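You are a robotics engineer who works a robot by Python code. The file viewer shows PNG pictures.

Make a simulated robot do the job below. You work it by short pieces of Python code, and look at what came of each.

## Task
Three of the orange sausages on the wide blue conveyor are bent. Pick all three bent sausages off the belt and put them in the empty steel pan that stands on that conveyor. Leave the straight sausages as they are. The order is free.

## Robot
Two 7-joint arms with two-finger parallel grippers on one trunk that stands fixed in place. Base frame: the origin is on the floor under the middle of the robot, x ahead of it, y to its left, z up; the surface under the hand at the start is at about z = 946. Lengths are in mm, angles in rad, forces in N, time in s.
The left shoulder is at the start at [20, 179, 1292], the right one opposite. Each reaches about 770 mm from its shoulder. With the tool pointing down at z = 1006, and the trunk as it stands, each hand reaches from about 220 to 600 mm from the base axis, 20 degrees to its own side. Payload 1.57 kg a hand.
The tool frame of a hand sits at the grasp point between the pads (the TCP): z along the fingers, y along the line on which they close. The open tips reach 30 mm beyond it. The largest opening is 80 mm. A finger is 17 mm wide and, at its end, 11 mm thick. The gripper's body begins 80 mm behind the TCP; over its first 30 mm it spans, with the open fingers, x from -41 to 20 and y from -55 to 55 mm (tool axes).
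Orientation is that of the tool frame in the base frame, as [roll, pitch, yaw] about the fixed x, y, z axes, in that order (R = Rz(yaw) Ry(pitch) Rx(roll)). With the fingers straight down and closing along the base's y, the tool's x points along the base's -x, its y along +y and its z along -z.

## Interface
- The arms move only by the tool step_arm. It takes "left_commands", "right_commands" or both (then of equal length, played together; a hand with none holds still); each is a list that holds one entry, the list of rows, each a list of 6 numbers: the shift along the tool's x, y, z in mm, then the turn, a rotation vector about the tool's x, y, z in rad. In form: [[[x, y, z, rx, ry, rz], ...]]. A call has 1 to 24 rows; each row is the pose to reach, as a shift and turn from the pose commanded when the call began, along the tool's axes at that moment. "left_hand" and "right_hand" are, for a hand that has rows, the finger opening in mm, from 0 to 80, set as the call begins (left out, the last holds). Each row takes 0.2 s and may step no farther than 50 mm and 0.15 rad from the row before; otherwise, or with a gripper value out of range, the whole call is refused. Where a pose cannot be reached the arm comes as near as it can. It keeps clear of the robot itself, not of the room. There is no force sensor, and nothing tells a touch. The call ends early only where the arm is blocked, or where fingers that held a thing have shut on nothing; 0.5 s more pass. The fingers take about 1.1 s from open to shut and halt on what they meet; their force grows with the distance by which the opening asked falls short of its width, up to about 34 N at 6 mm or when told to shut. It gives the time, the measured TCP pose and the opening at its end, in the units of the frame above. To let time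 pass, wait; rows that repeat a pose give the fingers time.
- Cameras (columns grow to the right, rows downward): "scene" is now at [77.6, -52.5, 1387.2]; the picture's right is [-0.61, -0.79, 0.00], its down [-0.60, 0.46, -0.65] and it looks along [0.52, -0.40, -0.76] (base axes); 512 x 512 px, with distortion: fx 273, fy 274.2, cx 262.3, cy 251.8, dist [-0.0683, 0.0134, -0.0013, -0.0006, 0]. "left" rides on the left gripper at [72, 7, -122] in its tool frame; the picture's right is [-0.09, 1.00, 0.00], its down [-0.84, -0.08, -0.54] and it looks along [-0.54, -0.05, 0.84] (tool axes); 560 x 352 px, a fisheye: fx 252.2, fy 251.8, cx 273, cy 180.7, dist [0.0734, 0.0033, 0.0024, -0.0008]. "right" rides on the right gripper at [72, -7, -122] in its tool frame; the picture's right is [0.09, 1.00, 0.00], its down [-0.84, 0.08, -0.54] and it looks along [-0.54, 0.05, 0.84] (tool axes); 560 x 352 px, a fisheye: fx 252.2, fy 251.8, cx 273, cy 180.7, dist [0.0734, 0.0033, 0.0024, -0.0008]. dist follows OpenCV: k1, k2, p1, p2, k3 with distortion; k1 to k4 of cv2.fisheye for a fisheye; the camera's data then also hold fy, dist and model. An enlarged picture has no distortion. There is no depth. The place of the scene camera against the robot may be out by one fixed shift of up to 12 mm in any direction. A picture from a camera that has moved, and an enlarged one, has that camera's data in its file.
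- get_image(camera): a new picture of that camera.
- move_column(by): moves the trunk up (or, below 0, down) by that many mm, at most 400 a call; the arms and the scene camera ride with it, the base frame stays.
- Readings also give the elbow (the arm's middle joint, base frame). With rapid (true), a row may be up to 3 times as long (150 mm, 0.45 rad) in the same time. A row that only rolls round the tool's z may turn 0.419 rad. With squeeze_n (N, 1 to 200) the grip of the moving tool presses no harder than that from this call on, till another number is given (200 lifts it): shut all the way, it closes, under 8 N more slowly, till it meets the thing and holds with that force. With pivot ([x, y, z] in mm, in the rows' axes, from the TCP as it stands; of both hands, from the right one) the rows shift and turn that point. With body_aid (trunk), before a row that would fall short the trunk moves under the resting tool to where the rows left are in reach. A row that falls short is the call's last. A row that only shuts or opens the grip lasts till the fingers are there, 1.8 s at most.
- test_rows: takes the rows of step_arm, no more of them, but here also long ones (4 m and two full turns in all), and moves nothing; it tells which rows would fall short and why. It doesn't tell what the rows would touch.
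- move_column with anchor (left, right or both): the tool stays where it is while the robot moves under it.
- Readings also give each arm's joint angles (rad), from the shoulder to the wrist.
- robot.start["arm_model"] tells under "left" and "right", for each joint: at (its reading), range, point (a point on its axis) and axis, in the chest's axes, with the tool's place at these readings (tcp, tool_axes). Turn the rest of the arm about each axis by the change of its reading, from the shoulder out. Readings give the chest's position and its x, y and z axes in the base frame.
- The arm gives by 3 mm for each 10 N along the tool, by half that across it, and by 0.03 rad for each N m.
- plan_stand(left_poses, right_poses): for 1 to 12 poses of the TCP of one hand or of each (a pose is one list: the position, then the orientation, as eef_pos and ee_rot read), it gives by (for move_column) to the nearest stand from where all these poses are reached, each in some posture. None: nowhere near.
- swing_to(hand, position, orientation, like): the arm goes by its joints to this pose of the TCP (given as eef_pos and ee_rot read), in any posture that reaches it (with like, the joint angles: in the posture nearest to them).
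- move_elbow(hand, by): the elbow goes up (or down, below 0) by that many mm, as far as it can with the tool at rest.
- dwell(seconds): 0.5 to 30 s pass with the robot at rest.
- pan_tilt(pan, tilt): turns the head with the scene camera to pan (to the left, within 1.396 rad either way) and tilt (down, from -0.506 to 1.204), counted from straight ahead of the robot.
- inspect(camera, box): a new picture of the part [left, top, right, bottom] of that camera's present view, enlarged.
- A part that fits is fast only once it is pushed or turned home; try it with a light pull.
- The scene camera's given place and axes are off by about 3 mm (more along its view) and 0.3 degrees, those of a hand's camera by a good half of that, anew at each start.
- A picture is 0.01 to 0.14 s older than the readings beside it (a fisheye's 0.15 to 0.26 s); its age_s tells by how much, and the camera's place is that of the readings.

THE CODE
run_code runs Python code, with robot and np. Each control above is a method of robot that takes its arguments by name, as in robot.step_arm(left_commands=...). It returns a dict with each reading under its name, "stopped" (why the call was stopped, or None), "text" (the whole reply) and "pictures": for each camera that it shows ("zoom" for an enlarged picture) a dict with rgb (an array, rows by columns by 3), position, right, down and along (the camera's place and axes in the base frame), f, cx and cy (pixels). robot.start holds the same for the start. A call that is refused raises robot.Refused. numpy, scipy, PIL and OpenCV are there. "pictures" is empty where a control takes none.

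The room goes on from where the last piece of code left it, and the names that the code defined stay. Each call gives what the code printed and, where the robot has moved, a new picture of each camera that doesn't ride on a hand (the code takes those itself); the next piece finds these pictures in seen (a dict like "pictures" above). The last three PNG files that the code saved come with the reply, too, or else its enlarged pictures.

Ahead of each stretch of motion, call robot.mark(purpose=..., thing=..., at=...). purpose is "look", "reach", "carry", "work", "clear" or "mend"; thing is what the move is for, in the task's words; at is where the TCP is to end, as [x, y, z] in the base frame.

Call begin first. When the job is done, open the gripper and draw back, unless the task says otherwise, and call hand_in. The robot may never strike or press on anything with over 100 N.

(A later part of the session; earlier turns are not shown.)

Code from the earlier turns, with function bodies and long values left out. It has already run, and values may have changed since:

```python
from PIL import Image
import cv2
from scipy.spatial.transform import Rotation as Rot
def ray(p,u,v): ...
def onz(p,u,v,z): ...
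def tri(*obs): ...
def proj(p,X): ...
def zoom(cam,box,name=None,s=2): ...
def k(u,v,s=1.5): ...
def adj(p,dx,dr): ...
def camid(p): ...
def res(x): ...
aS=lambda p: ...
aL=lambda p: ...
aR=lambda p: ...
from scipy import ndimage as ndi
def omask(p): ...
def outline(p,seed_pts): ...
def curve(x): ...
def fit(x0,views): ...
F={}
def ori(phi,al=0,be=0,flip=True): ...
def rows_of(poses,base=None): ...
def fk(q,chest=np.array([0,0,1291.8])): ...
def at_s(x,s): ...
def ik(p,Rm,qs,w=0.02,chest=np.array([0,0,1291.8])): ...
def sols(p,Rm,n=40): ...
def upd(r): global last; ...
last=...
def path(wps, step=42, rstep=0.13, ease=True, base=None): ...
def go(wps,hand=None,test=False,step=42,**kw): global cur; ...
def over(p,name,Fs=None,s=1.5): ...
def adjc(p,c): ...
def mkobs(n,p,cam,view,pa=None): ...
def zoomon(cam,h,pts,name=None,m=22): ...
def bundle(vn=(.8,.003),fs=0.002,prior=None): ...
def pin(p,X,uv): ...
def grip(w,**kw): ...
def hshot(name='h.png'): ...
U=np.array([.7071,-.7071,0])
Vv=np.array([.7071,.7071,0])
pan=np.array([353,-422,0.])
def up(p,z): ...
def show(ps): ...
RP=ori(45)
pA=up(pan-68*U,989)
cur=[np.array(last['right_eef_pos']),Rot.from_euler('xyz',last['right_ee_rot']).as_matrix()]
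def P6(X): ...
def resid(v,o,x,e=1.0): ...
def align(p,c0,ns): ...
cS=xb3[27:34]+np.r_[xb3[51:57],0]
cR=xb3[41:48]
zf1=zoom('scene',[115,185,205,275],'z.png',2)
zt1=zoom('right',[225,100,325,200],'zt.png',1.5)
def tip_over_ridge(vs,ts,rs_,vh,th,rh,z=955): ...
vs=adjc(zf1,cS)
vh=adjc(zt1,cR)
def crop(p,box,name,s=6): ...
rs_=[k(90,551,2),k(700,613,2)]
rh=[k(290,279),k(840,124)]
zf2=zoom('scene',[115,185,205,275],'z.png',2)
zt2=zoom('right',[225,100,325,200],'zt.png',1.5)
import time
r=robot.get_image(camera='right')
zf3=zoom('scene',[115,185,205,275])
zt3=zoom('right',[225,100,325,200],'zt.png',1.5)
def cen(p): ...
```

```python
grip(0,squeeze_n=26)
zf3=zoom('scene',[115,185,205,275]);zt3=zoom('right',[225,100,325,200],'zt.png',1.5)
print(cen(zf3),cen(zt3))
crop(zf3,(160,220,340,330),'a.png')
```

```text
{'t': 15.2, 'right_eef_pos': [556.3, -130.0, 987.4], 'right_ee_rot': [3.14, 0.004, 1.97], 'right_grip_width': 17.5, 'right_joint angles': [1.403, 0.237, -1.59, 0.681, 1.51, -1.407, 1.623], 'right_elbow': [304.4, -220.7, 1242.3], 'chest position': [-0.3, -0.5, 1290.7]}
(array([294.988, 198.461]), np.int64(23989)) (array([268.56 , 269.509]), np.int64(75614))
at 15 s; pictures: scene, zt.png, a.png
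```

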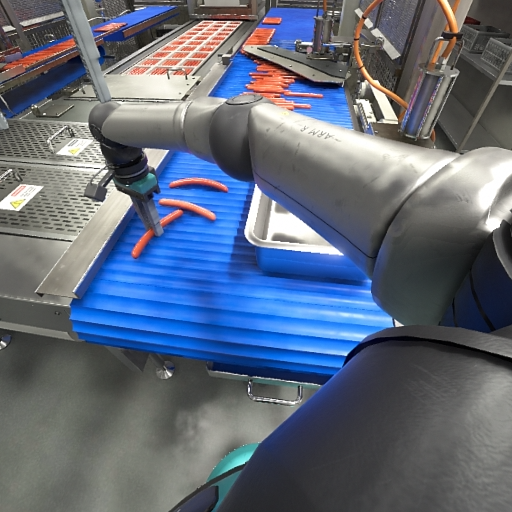

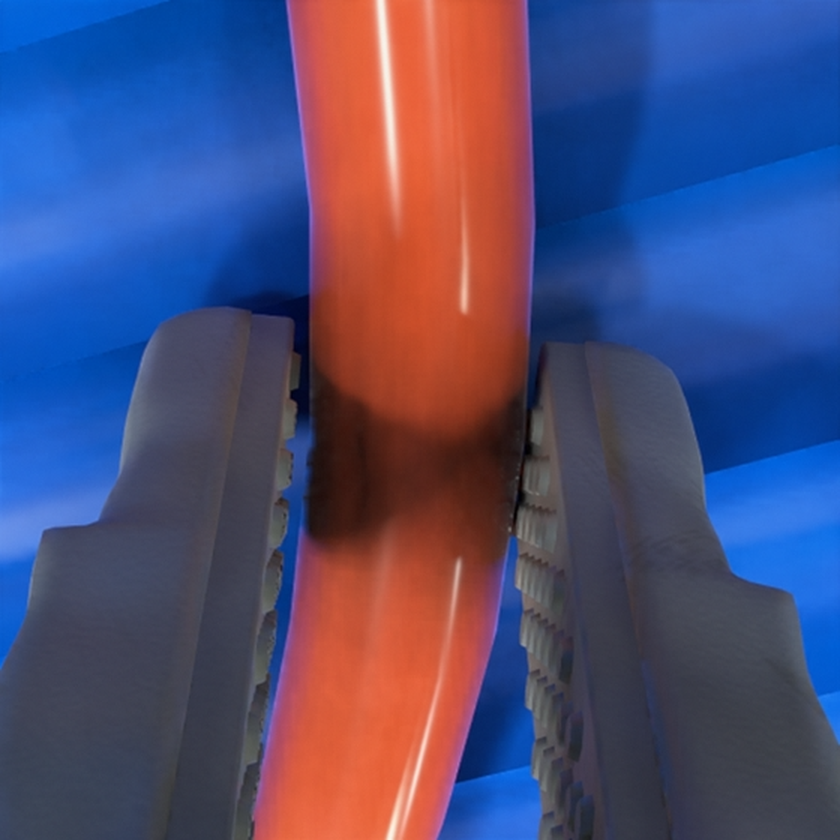

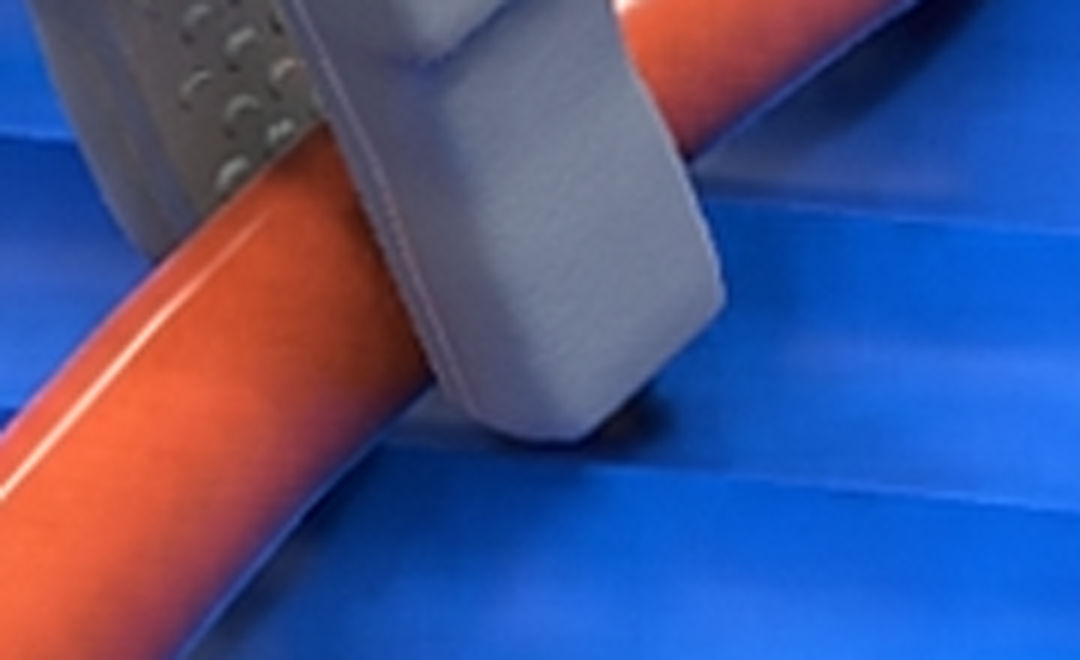

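```python
robot.mark(purpose='carry',thing='first bent sausage to the steel pan',at=pA.tolist())
def run(ps,**kw):
    global cur
    r=robot.step_arm(right_commands=[rows_of(ps)],**kw);upd(r)
    if r['stopped']:
        cur=[np.array(r['right_eef_pos']),Rot.from_euler('xyz',r['right_ee_rot']).as_matrix()]
    else: cur=[ps[-1][0].copy(),ps[-1][1].copy()]
    return r
r=run([(cur[0]+[0,0,d],cur[1]) for d in(3,7,12,18)])
zf4=zoom('scene',[115,185,205,275],'z.png',2);zt4=zoom('right',[225,100,325,200],'zt.png',1.5);zw4=zoom('right',[170,5,380,250],'zw.png',1.5)
```

```text
{'t': 16.4, 'right_eef_pos': [555.2, -131.0, 1004.5], 'right_ee_rot': [-3.138, -0.004, 1.969], 'right_grip_width': 17.5, 'right_joint angles': [1.457, 0.255, -1.649, 0.719, 1.583, -1.421, 1.639], 'right_elbow': [305.6, -224.9, 1256.7], 'chest position': [-0.6, 0.7, 1291.1]}
at 16 s; pictures: scene, z.png, zt.png, zw.png
```

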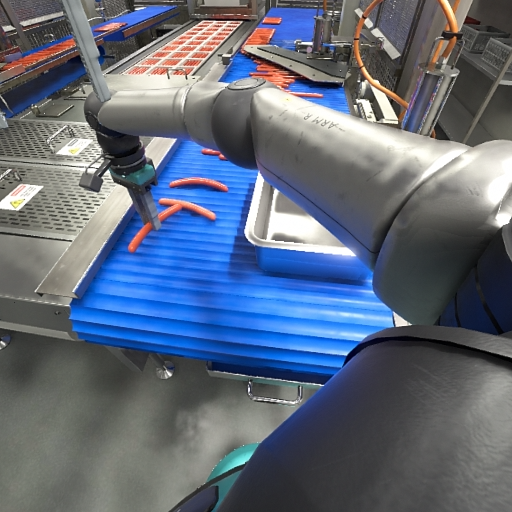

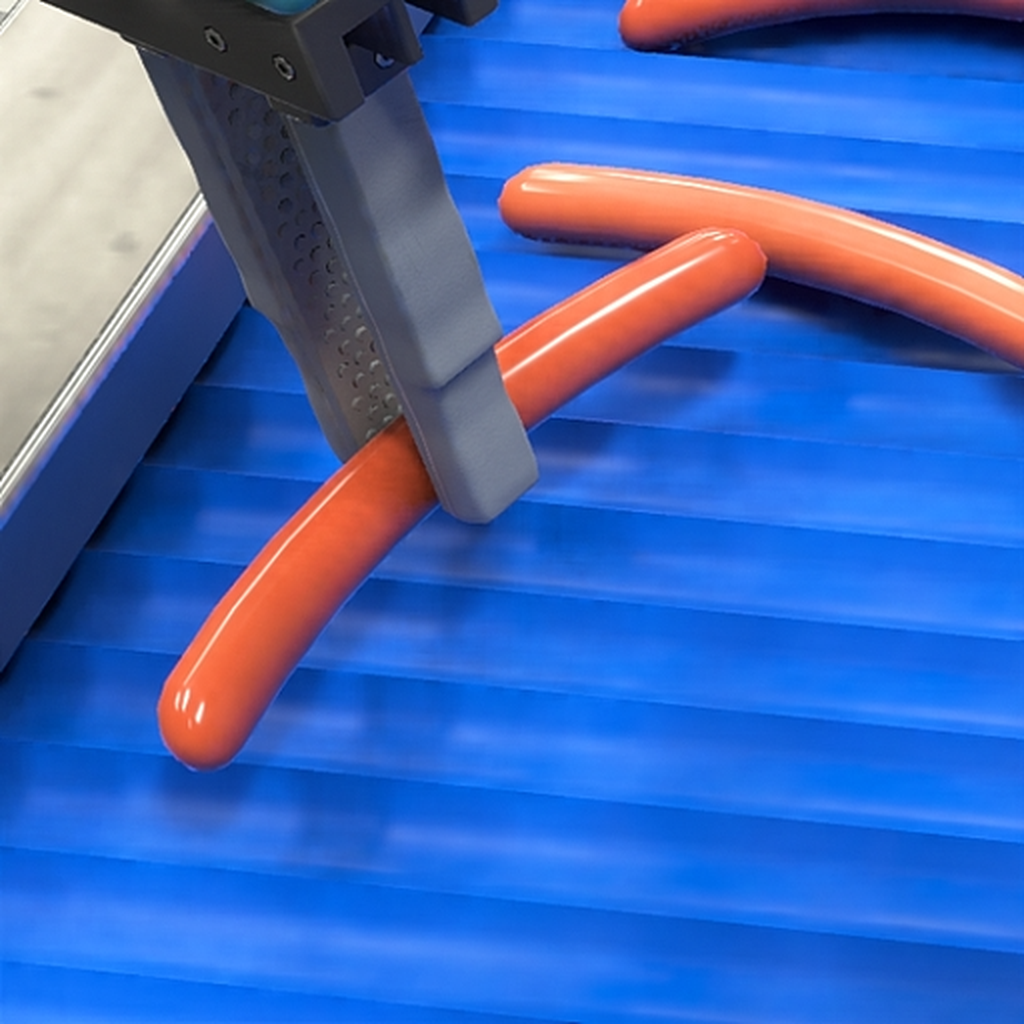

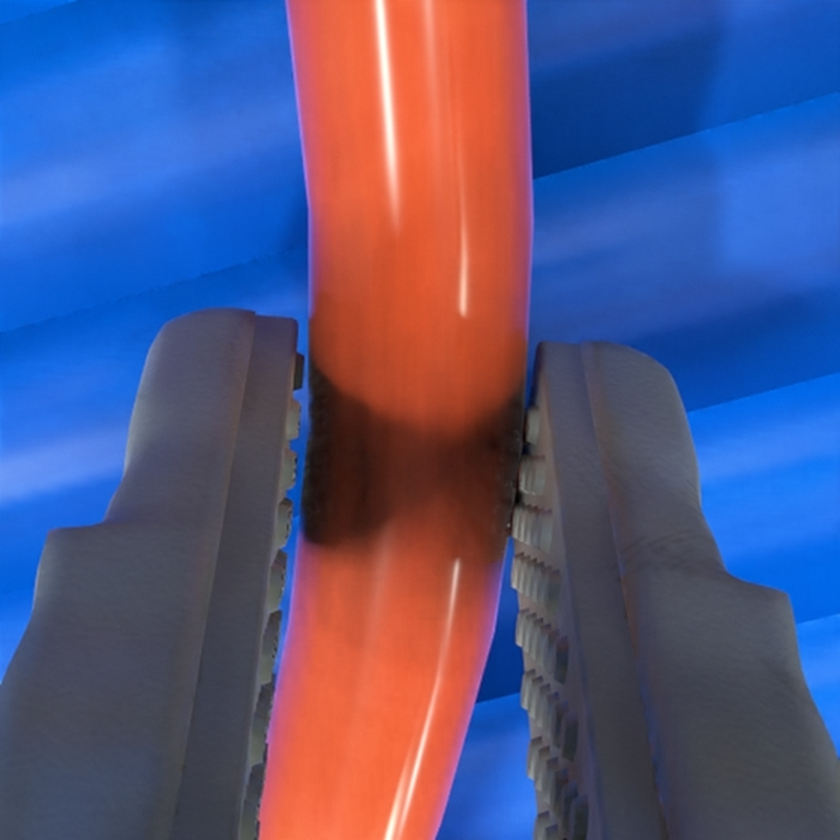

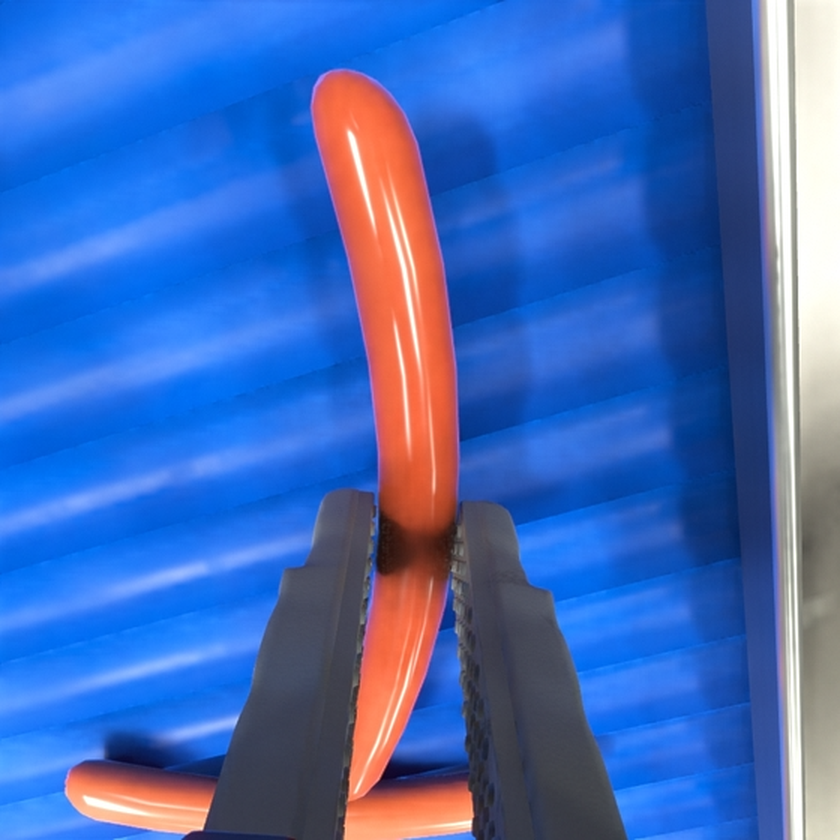

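```python
pA=up(pan-68*U,989)
c0=cur[0].copy()
wps=[(up(c0+(pA-c0)*.08,1135),ori(100)),(up((c0+pA)/2,1135),ori(76)),(up(pA,1135),ori(50)),(pA,RP)]
ps=go(wps,test=True,step=30);show(ps)
ok=all(p_[2]>1105 for p_,_ in ps if 32<(p_-pan)@Vv<225)
if ok:
    go(wps,step=30)
    h3=hshot();zf=zoom('scene',[250,150,390,290],'z.png',2)
```

```text
21 every row is in reach
u -62 v 348 z 1017 | u -62 v 342 z 1045 | u -62 v 335 z 1072 | u -62 v 324 z 1099 | u -62 v 306 z 1120 | u -63 v 280 z 1131 | u -63 v 252 z 1135 | u -64 v 223 z 1135 | u -64 v 195 z 1135 | u -65 v 167 z 1135 | u -65 v 138 z 1135 | u -66 v 110 z 1135 | u -67 v 81 z 1135 | u -67 v 53 z 1131 | u -68 v 27 z 1120 | u -68 v 9 z 1099 | u -68 v 2 z 1071 | u -68 v 0 z 1043 | u -68 v 0 z 1015 | u -68 v 0 z 998 | u -68 v 0 z 989 | 
{'t': 20.9, 'right_eef_pos': [303.6, -373.6, 989.7], 'right_ee_rot': [3.14, 0.003, 0.789], 'right_grip_width': 17.4, 'right_joint angles': [1.401, 1.513, -1.714, 1.979, 1.431, -1.292, 2.838], 'right_elbow': [60.7, -466.6, 1277.8], 'chest position': [-0.7, 0.7, 1291.2]}
at 21 s; pictures: scene, h.png, z.png
```

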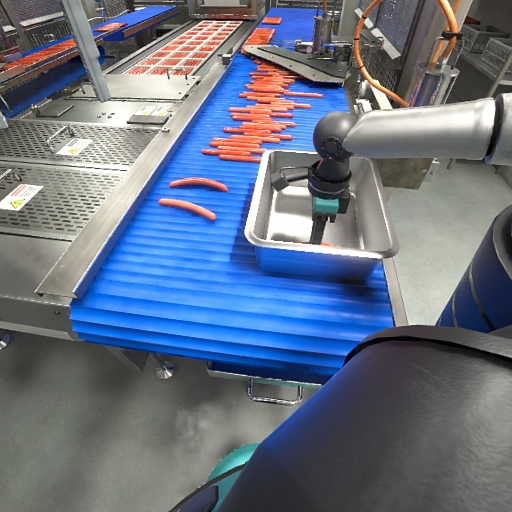

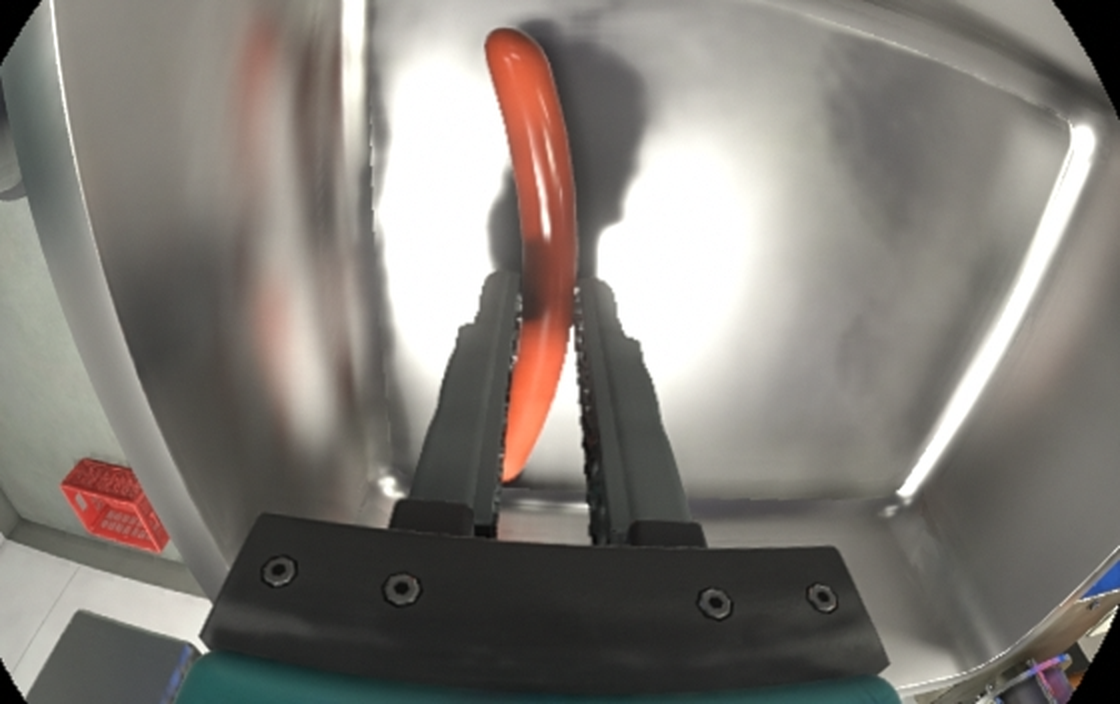

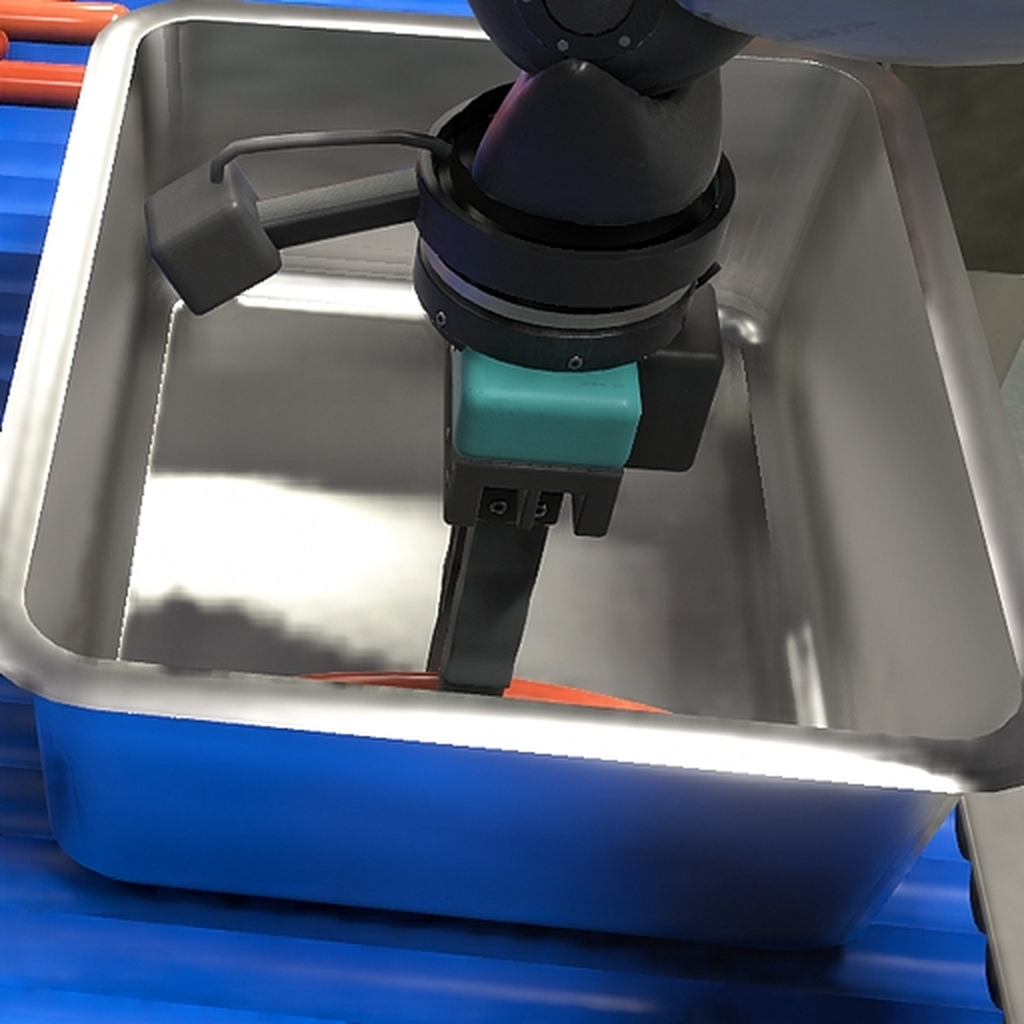

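```python
zs3=zoom('scene',[145,160,240,240]); v=align(zs3,cS,'BC')
def grasp_pose(n,s,al,be,zz,dz=0,dphi=0):
    c,phi=at_s(F[n],s);Rm=ori(phi+dphi,al,be);return c+[0,0,dz]-Rm[:,2]*zz,Rm,phi
for s,al in((0,8),(0,12),(6,10),(10,12)):
    gB,RB,phi=grasp_pose('B',s,al,0,24)
    wpsB=[(up(pA,1130),RP),(up((pA+gB)/2,1130),ori(45,al/2)),(up(gB,1110),ori(phi+3,al)),(gB,RB)]
    print(s,al,gB,phi);ps=go(wpsB,test=True)
show(ps)
```

```text
align [ 0.066  0.218 -0.231  0.    -0.    -0.   ] 5.7
0 8 [ 580.294 -231.734  985.631] 28.907159319289992
15 every row is in reach
0 12 [ 578.849 -232.532  985.34 ] 28.907159319289992
15 every row is in reach
6 10 [ 584.643 -229.367  985.426] 30.26509098201354
15 every row is in reach
10 12 [ 587.702 -227.64   985.199] 31.283620172511164
15 every row is in reach
u -68 v 0 z 1009 | u -68 v 0 z 1049 | u -66 v 5 z 1088 | u -59 v 27 z 1119 | u -48 v 64 z 1130 | u -36 v 102 z 1130 | u -24 v 139 z 1128 | u -12 v 177 z 1126 | u 0 v 215 z 1122 | u 12 v 252 z 1115 | u 23 v 285 z 1096 | u 28 v 301 z 1061 | u 29 v 303 z 1021 | u 29 v 303 z 997 | u 29 v 303 z 985 |
at 21 s; pictures: scene, 087_zoom.png
```

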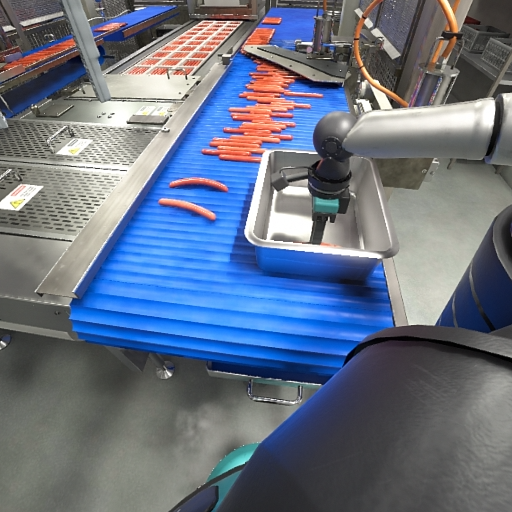

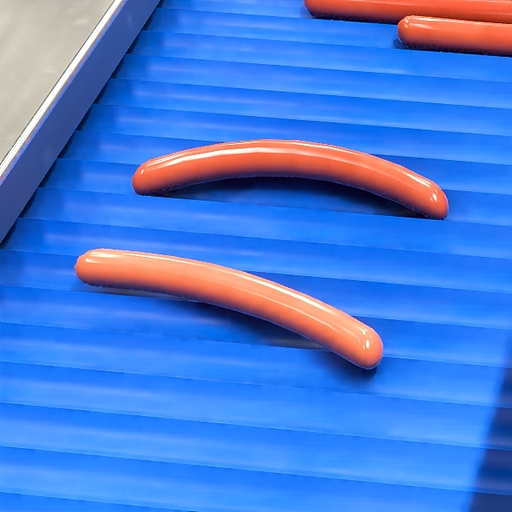

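```python
gB,RB,phi=grasp_pose('B',0,8,0,24,dz=.5)
robot.mark(purpose='clear',thing='first bent sausage in the pan',at=pA.tolist())
grip(34)
robot.mark(purpose='reach',thing='second bent sausage',at=gB.tolist())
go([(up(pA,1125),RP),(up((pA+gB)/2,1125),ori(45,4)),(up(gB,1105),ori(phi+3,8)),(gB,RB)])
h4=hshot();zf1=zoom('scene',[145,165,235,255],'z.png',2);zt1=zoom('right',[225,100,325,200],'zt.png',1.5)
```

```text
{'t': 21.5, 'right_eef_pos': [303.7, -373.6, 989.7], 'right_ee_rot': [3.14, 0.003, 0.789], 'right_grip_width': 34.3, 'right_joint angles': [1.401, 1.513, -1.714, 1.977, 1.431, -1.292, 2.838], 'right_elbow': [60.7, -466.6, 1277.8], 'chest position': [-0.7, 0.7, 1291.2]}
{'t': 24.8, 'right_eef_pos': [579.0, -232.8, 987.1], 'right_ee_rot': [-3.14, -0.134, 0.51], 'right_grip_width': 34.3, 'right_joint angles': [1.401, 0.443, -1.588, 0.667, 1.588, -1.267, 2.848], 'right_elbow': [290.7, -277.5, 1242.0], 'chest position': [-0.8, 0.6, 1290.9]}
at 25 s; pictures: scene, h.png, z.png, zt.png
```

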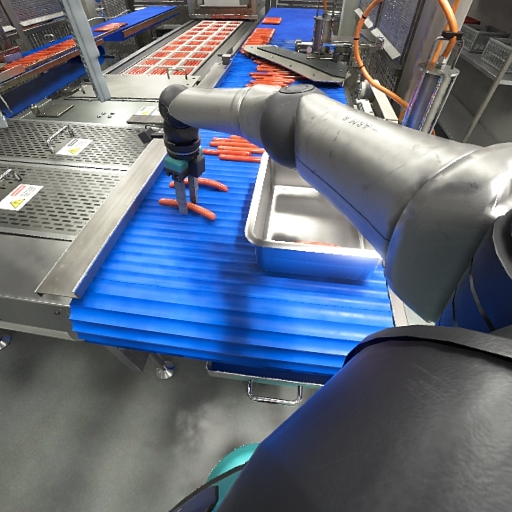

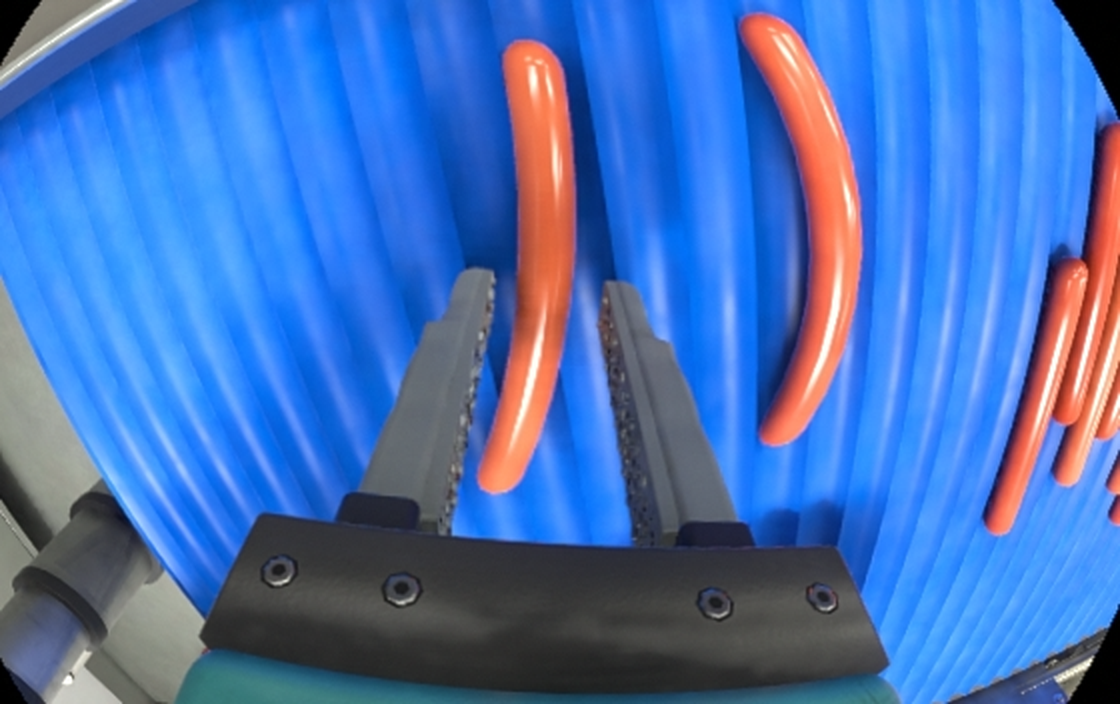

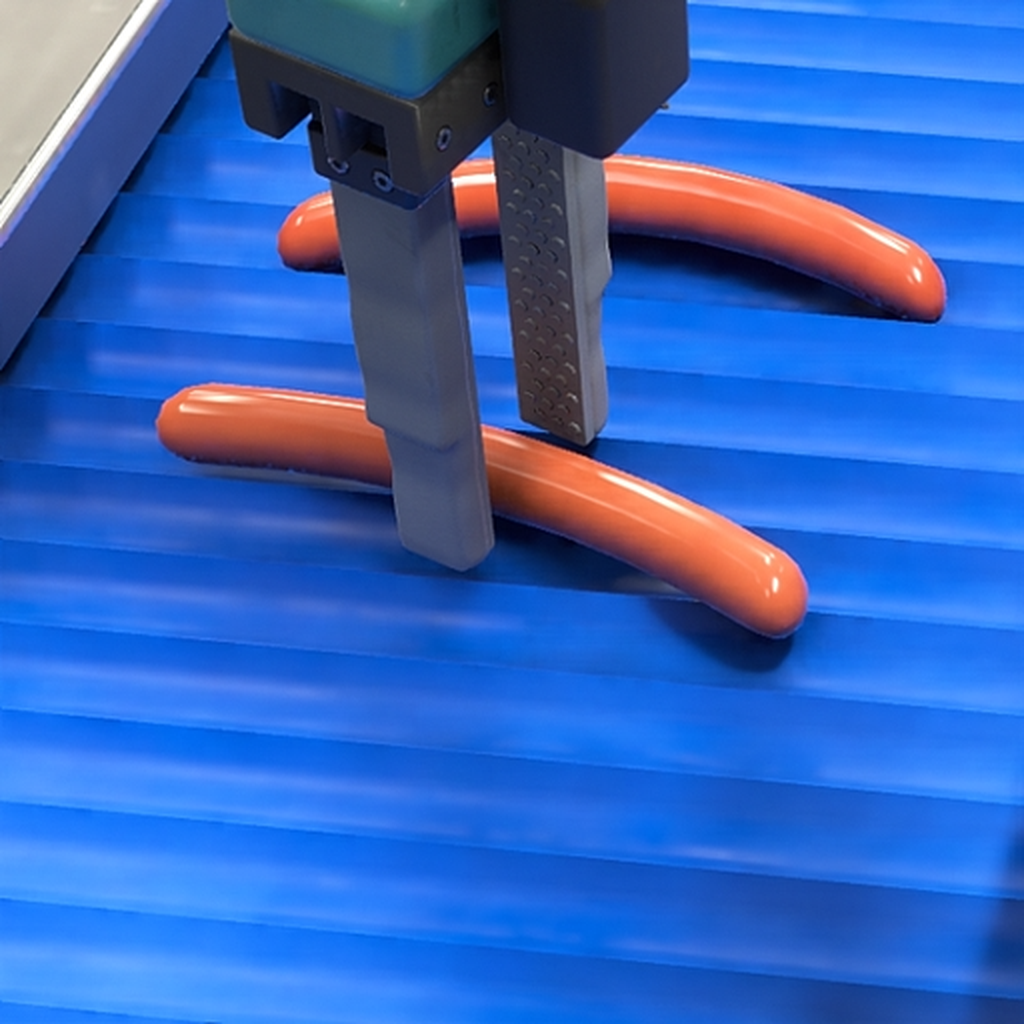

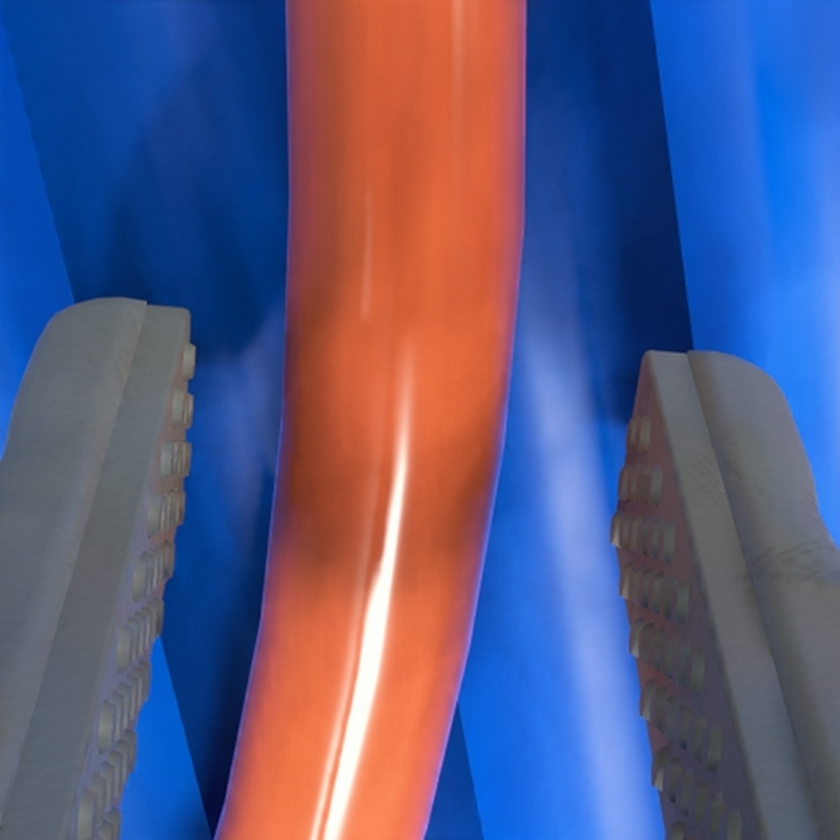

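```python
zC=zoom('right',[340,0,470,240]); hB=h4; readB=dict(last)
grip(0,squeeze_n=26)
zf2=zoom('scene',[145,165,235,255],'z.png',2);zt2=zoom('right',[225,100,325,200],'zt.png',1.5)
```

```text
{'t': 25.9, 'right_eef_pos': [580.0, -233.3, 986.5], 'right_ee_rot': [-3.14, -0.134, 0.507], 'right_grip_width': 16.8, 'right_joint angles': [1.401, 0.442, -1.588, 0.661, 1.588, -1.267, 2.848], 'right_elbow': [290.7, -277.5, 1242.0], 'chest position': [-0.7, 0.7, 1290.9]}
at 26 s; pictures: scene, z.png, zt.png
```

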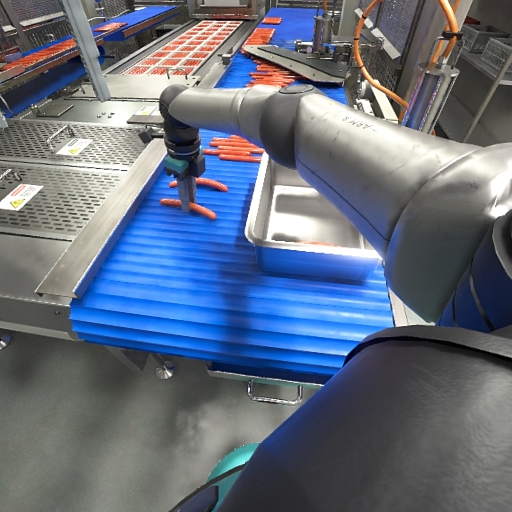

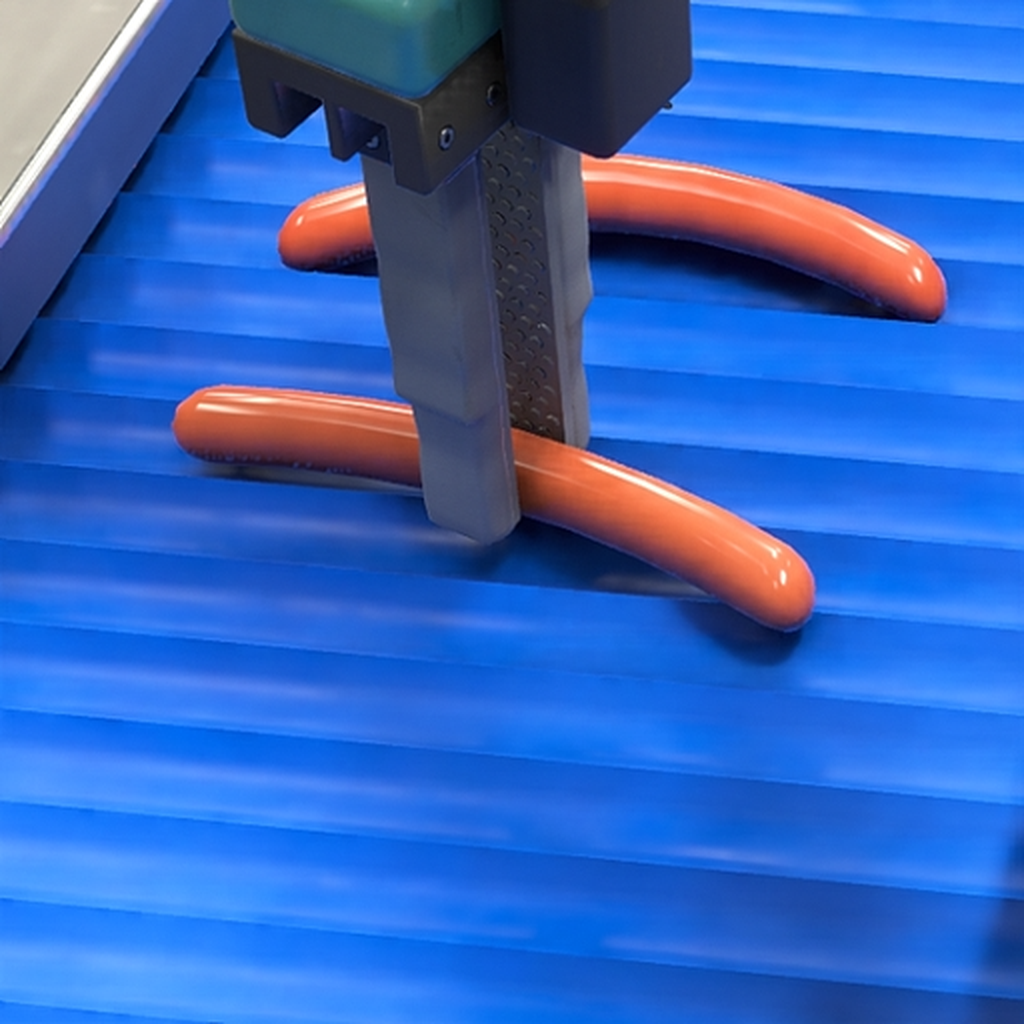

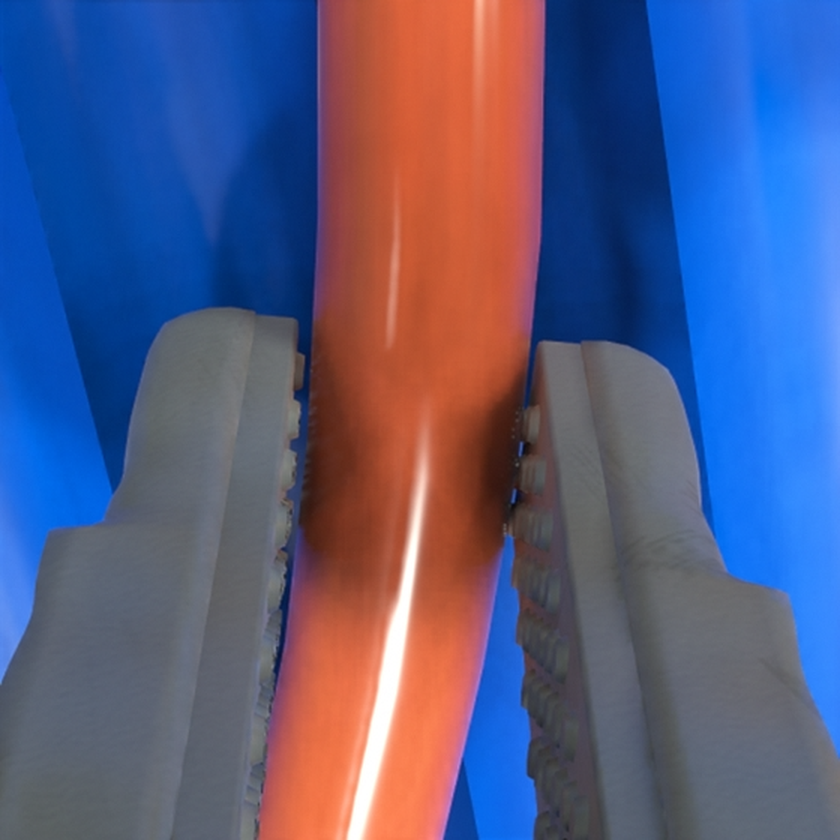

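```python
RPB=ori(44,8); pB=up(pan-3*U-3*Vv,988.5)
c0=cur[0].copy();b=[c0+[0,0,16],cur[1]]
wps=[(up(c0+(pB-c0)*.08,1135),ori(34,8)),(up((c0+pB)/2,1135),ori(42,8)),(up(pB,1135),RPB),(pB,RPB)]
ps=[(c0+[0,0,d],cur[1]) for d in(3,8,16)]+path(wps,32,base=b);show(ps)
t=robot.test_rows(right_commands=[rows_of(ps)])['text'];print(len(ps),t)
if t.startswith('every') and all(p_[2]>1105 for p_,_ in ps if 32<(p_-pan)@Vv<225):
    robot.mark(purpose='carry',thing='second bent sausage to the steel pan',at=pB.tolist())
    r=run(ps)
    h3=hshot();zf=zoom('scene',[250,150,390,290],'z.png',2)
```

```text
u 26 v 295 z 989 | u 26 v 295 z 994 | u 26 v 295 z 1002 | u 26 v 293 z 1017 | u 25 v 287 z 1048 | u 25 v 280 z 1078 | u 24 v 268 z 1107 | u 21 v 246 z 1127 | u 18 v 216 z 1135 | u 15 v 185 z 1135 | u 12 v 154 z 1135 | u 9 v 123 z 1135 | u 6 v 93 z 1135 | u 3 v 62 z 1135 | u 0 v 32 z 1128 | u -2 v 9 z 1108 | u -3 v -0 z 1078 | u -3 v -3 z 1047 | u -3 v -3 z 1016 | u -3 v -3 z 998 | u -3 v -3 z 988 | 
21 every row is in reach
{'t': 30.6, 'right_eef_pos': [345.3, -423.3, 992.1], 'right_ee_rot': [-3.141, -0.141, 0.771], 'right_grip_width': 16.8, 'right_joint angles': [1.391, 1.499, -1.688, 1.689, 1.606, -1.161, 2.539], 'right_elbow': [68.1, -471.4, 1278.2], 'chest position': [0.3, 0.4, 1291.3]}
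at 31 s; pictures: scene, h.png, z.png
```

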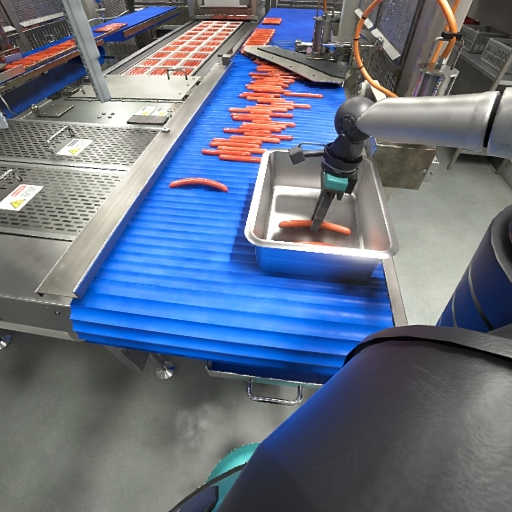

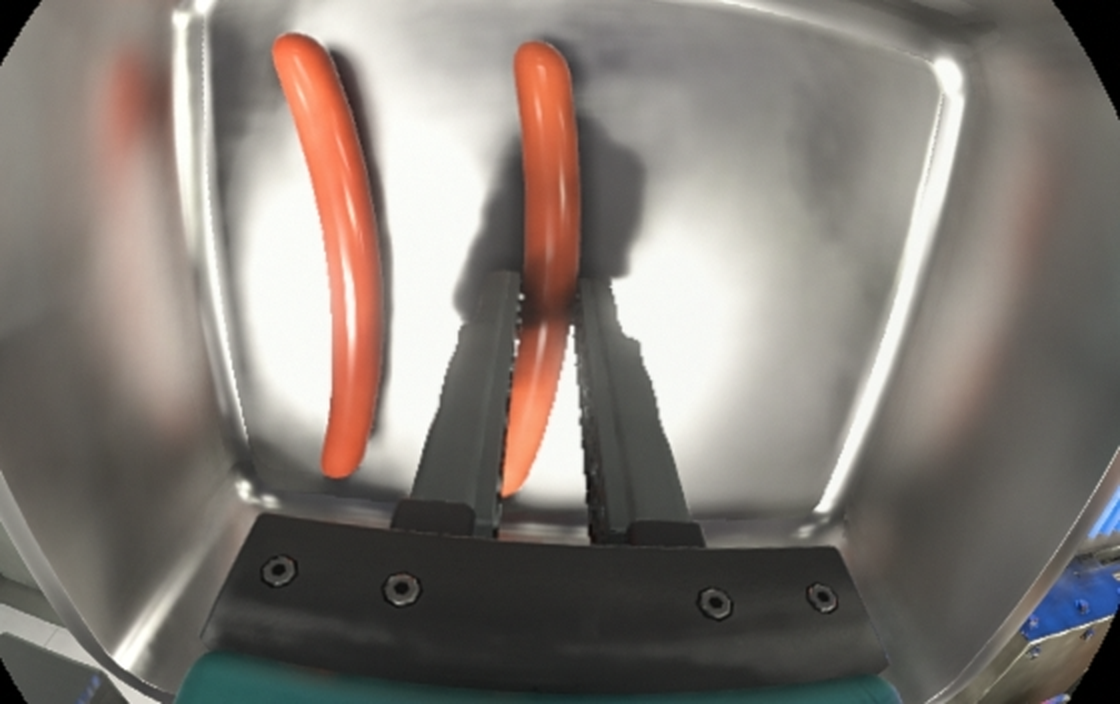

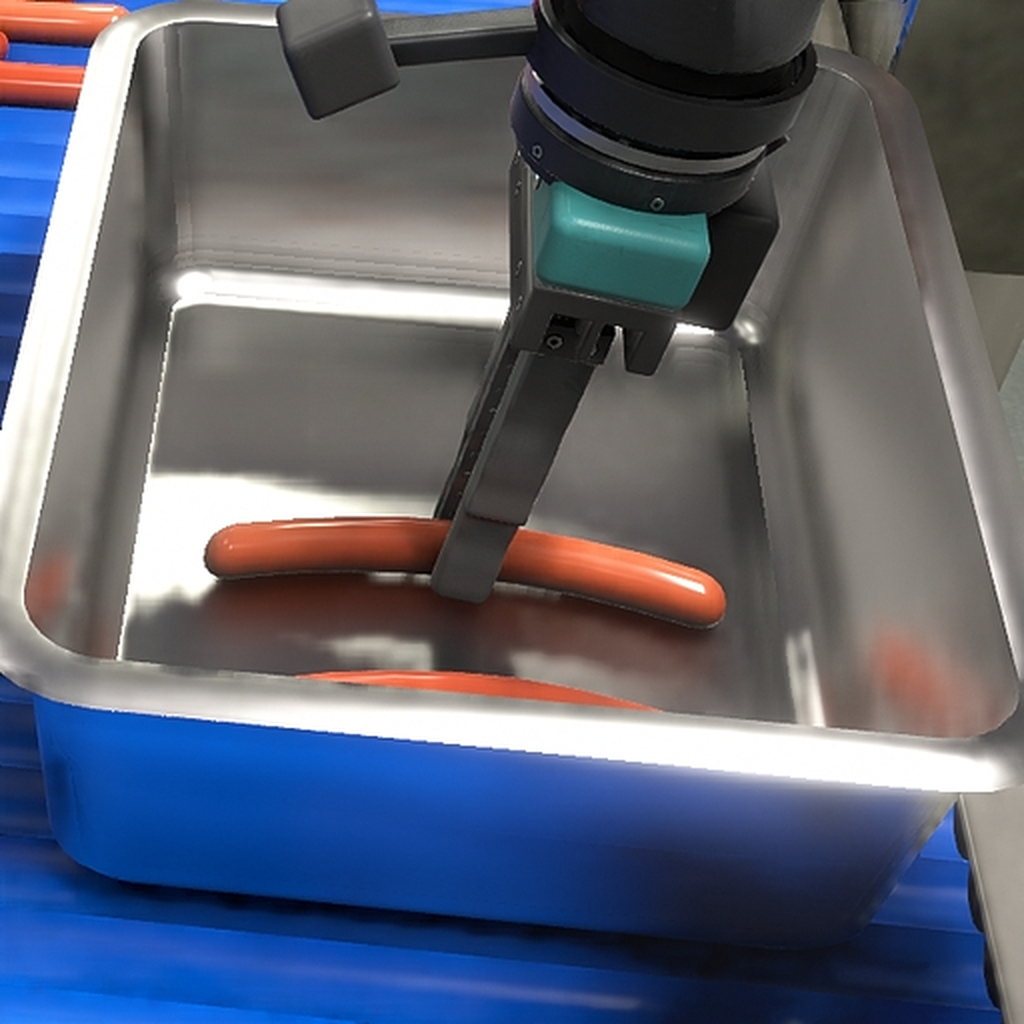

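```python
vC=align(zC,cR,'C')
zs4=zoom('scene',[160,150,235,225],'z.png',2); vS=align(zs4,cS,'C')
Image.fromarray(zC['rgb']).resize((1120,1120),Image.LANCZOS).save('a.png')
print('ridges',[round(float(onz(v,*uv,952.6)@U),1) for uv in [(290,208),(290,243),(380,285),(200,337)]])
for s in(0,-10,-15,-20,-25):
    c,phi=at_s(F['C'],s);print(s,c,round(phi,1),(c@U).round(1))
for s,al,be in((0,28,14),(-10,26,12),(-15,24,10),(-15,26,12),(-20,20,10),(-20,24,8),(-20,24,11),(-25,20,8),(-25,22,9)):
    gC,RC,phi=grasp_pose('C',s,al,be,24)
    w=gC-210*RC[:,2]
    wpsC=[(up(pB,1125),RPB),(up((pB+gC)/2,1125),ori(42,al*.7,be*.5)),(up(gC-50*RC[:,2],1105),RC),(gC,RC)]
    print(s,al,be,gC,np.linalg.norm(w-[20,-179.2,1291.8]).round(1),end=' ');ps=go(wpsC,test=True)
```

```text
align [ 1.333  0.075 -0.588 -0.     0.002  0.   ] 7.1
align [-0.023 -0.039 -0.031  0.    -0.     0.   ] 3.2
ridges [650.0, 623.0, 597.7, 551.8]
0 [ 655.708 -301.592  963.715] 44.9 676.9
-10 [ 648.57  -308.273  963.567] 41.3 676.6
-15 [ 644.561 -311.682  963.379] 39.4 676.2
-20 [ 640.444 -314.954  963.116] 37.5 675.6
-25 [ 636.832 -317.647  962.831] 35.9 674.9
0 28 14 [ 644.106 -305.908  984.276] 562.5 14 every row is in reach
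-10 26 12 [ 637.708 -311.854  984.667] 561.3 14 every row is in reach
-15 24 10 [ 634.603 -314.941  984.971] 564.9 14 every row is in reach
-15 26 12 [ 633.586 -314.9    984.479] 556.6 14 every row is in reach
-20 20 10 [ 631.548 -316.848  985.326] 566.8 14 every row is in reach
-20 24 8 [ 630.843 -318.48   984.828] 565.9 14 every row is in reach
-20 24 11 [ 630.154 -317.582  984.639] 557.4 14 every row is in reach
-25 20 8 [ 628.342 -319.915  985.164] 568.6 14 right hand would fall short: row 14 (row 14: the arm is stretched; short by 10.0 mm and 0.0 rad; the last pose is in reach with the trunk moved by -50.0 mm; with body_aid the robot looks for a place from which the rows are in reach)
-25 22 9 [ 627.508 -320.096  984.81 ] 562.2 14 every row is in reach
at 31 s; pictures: scene, z.png, a.png
```

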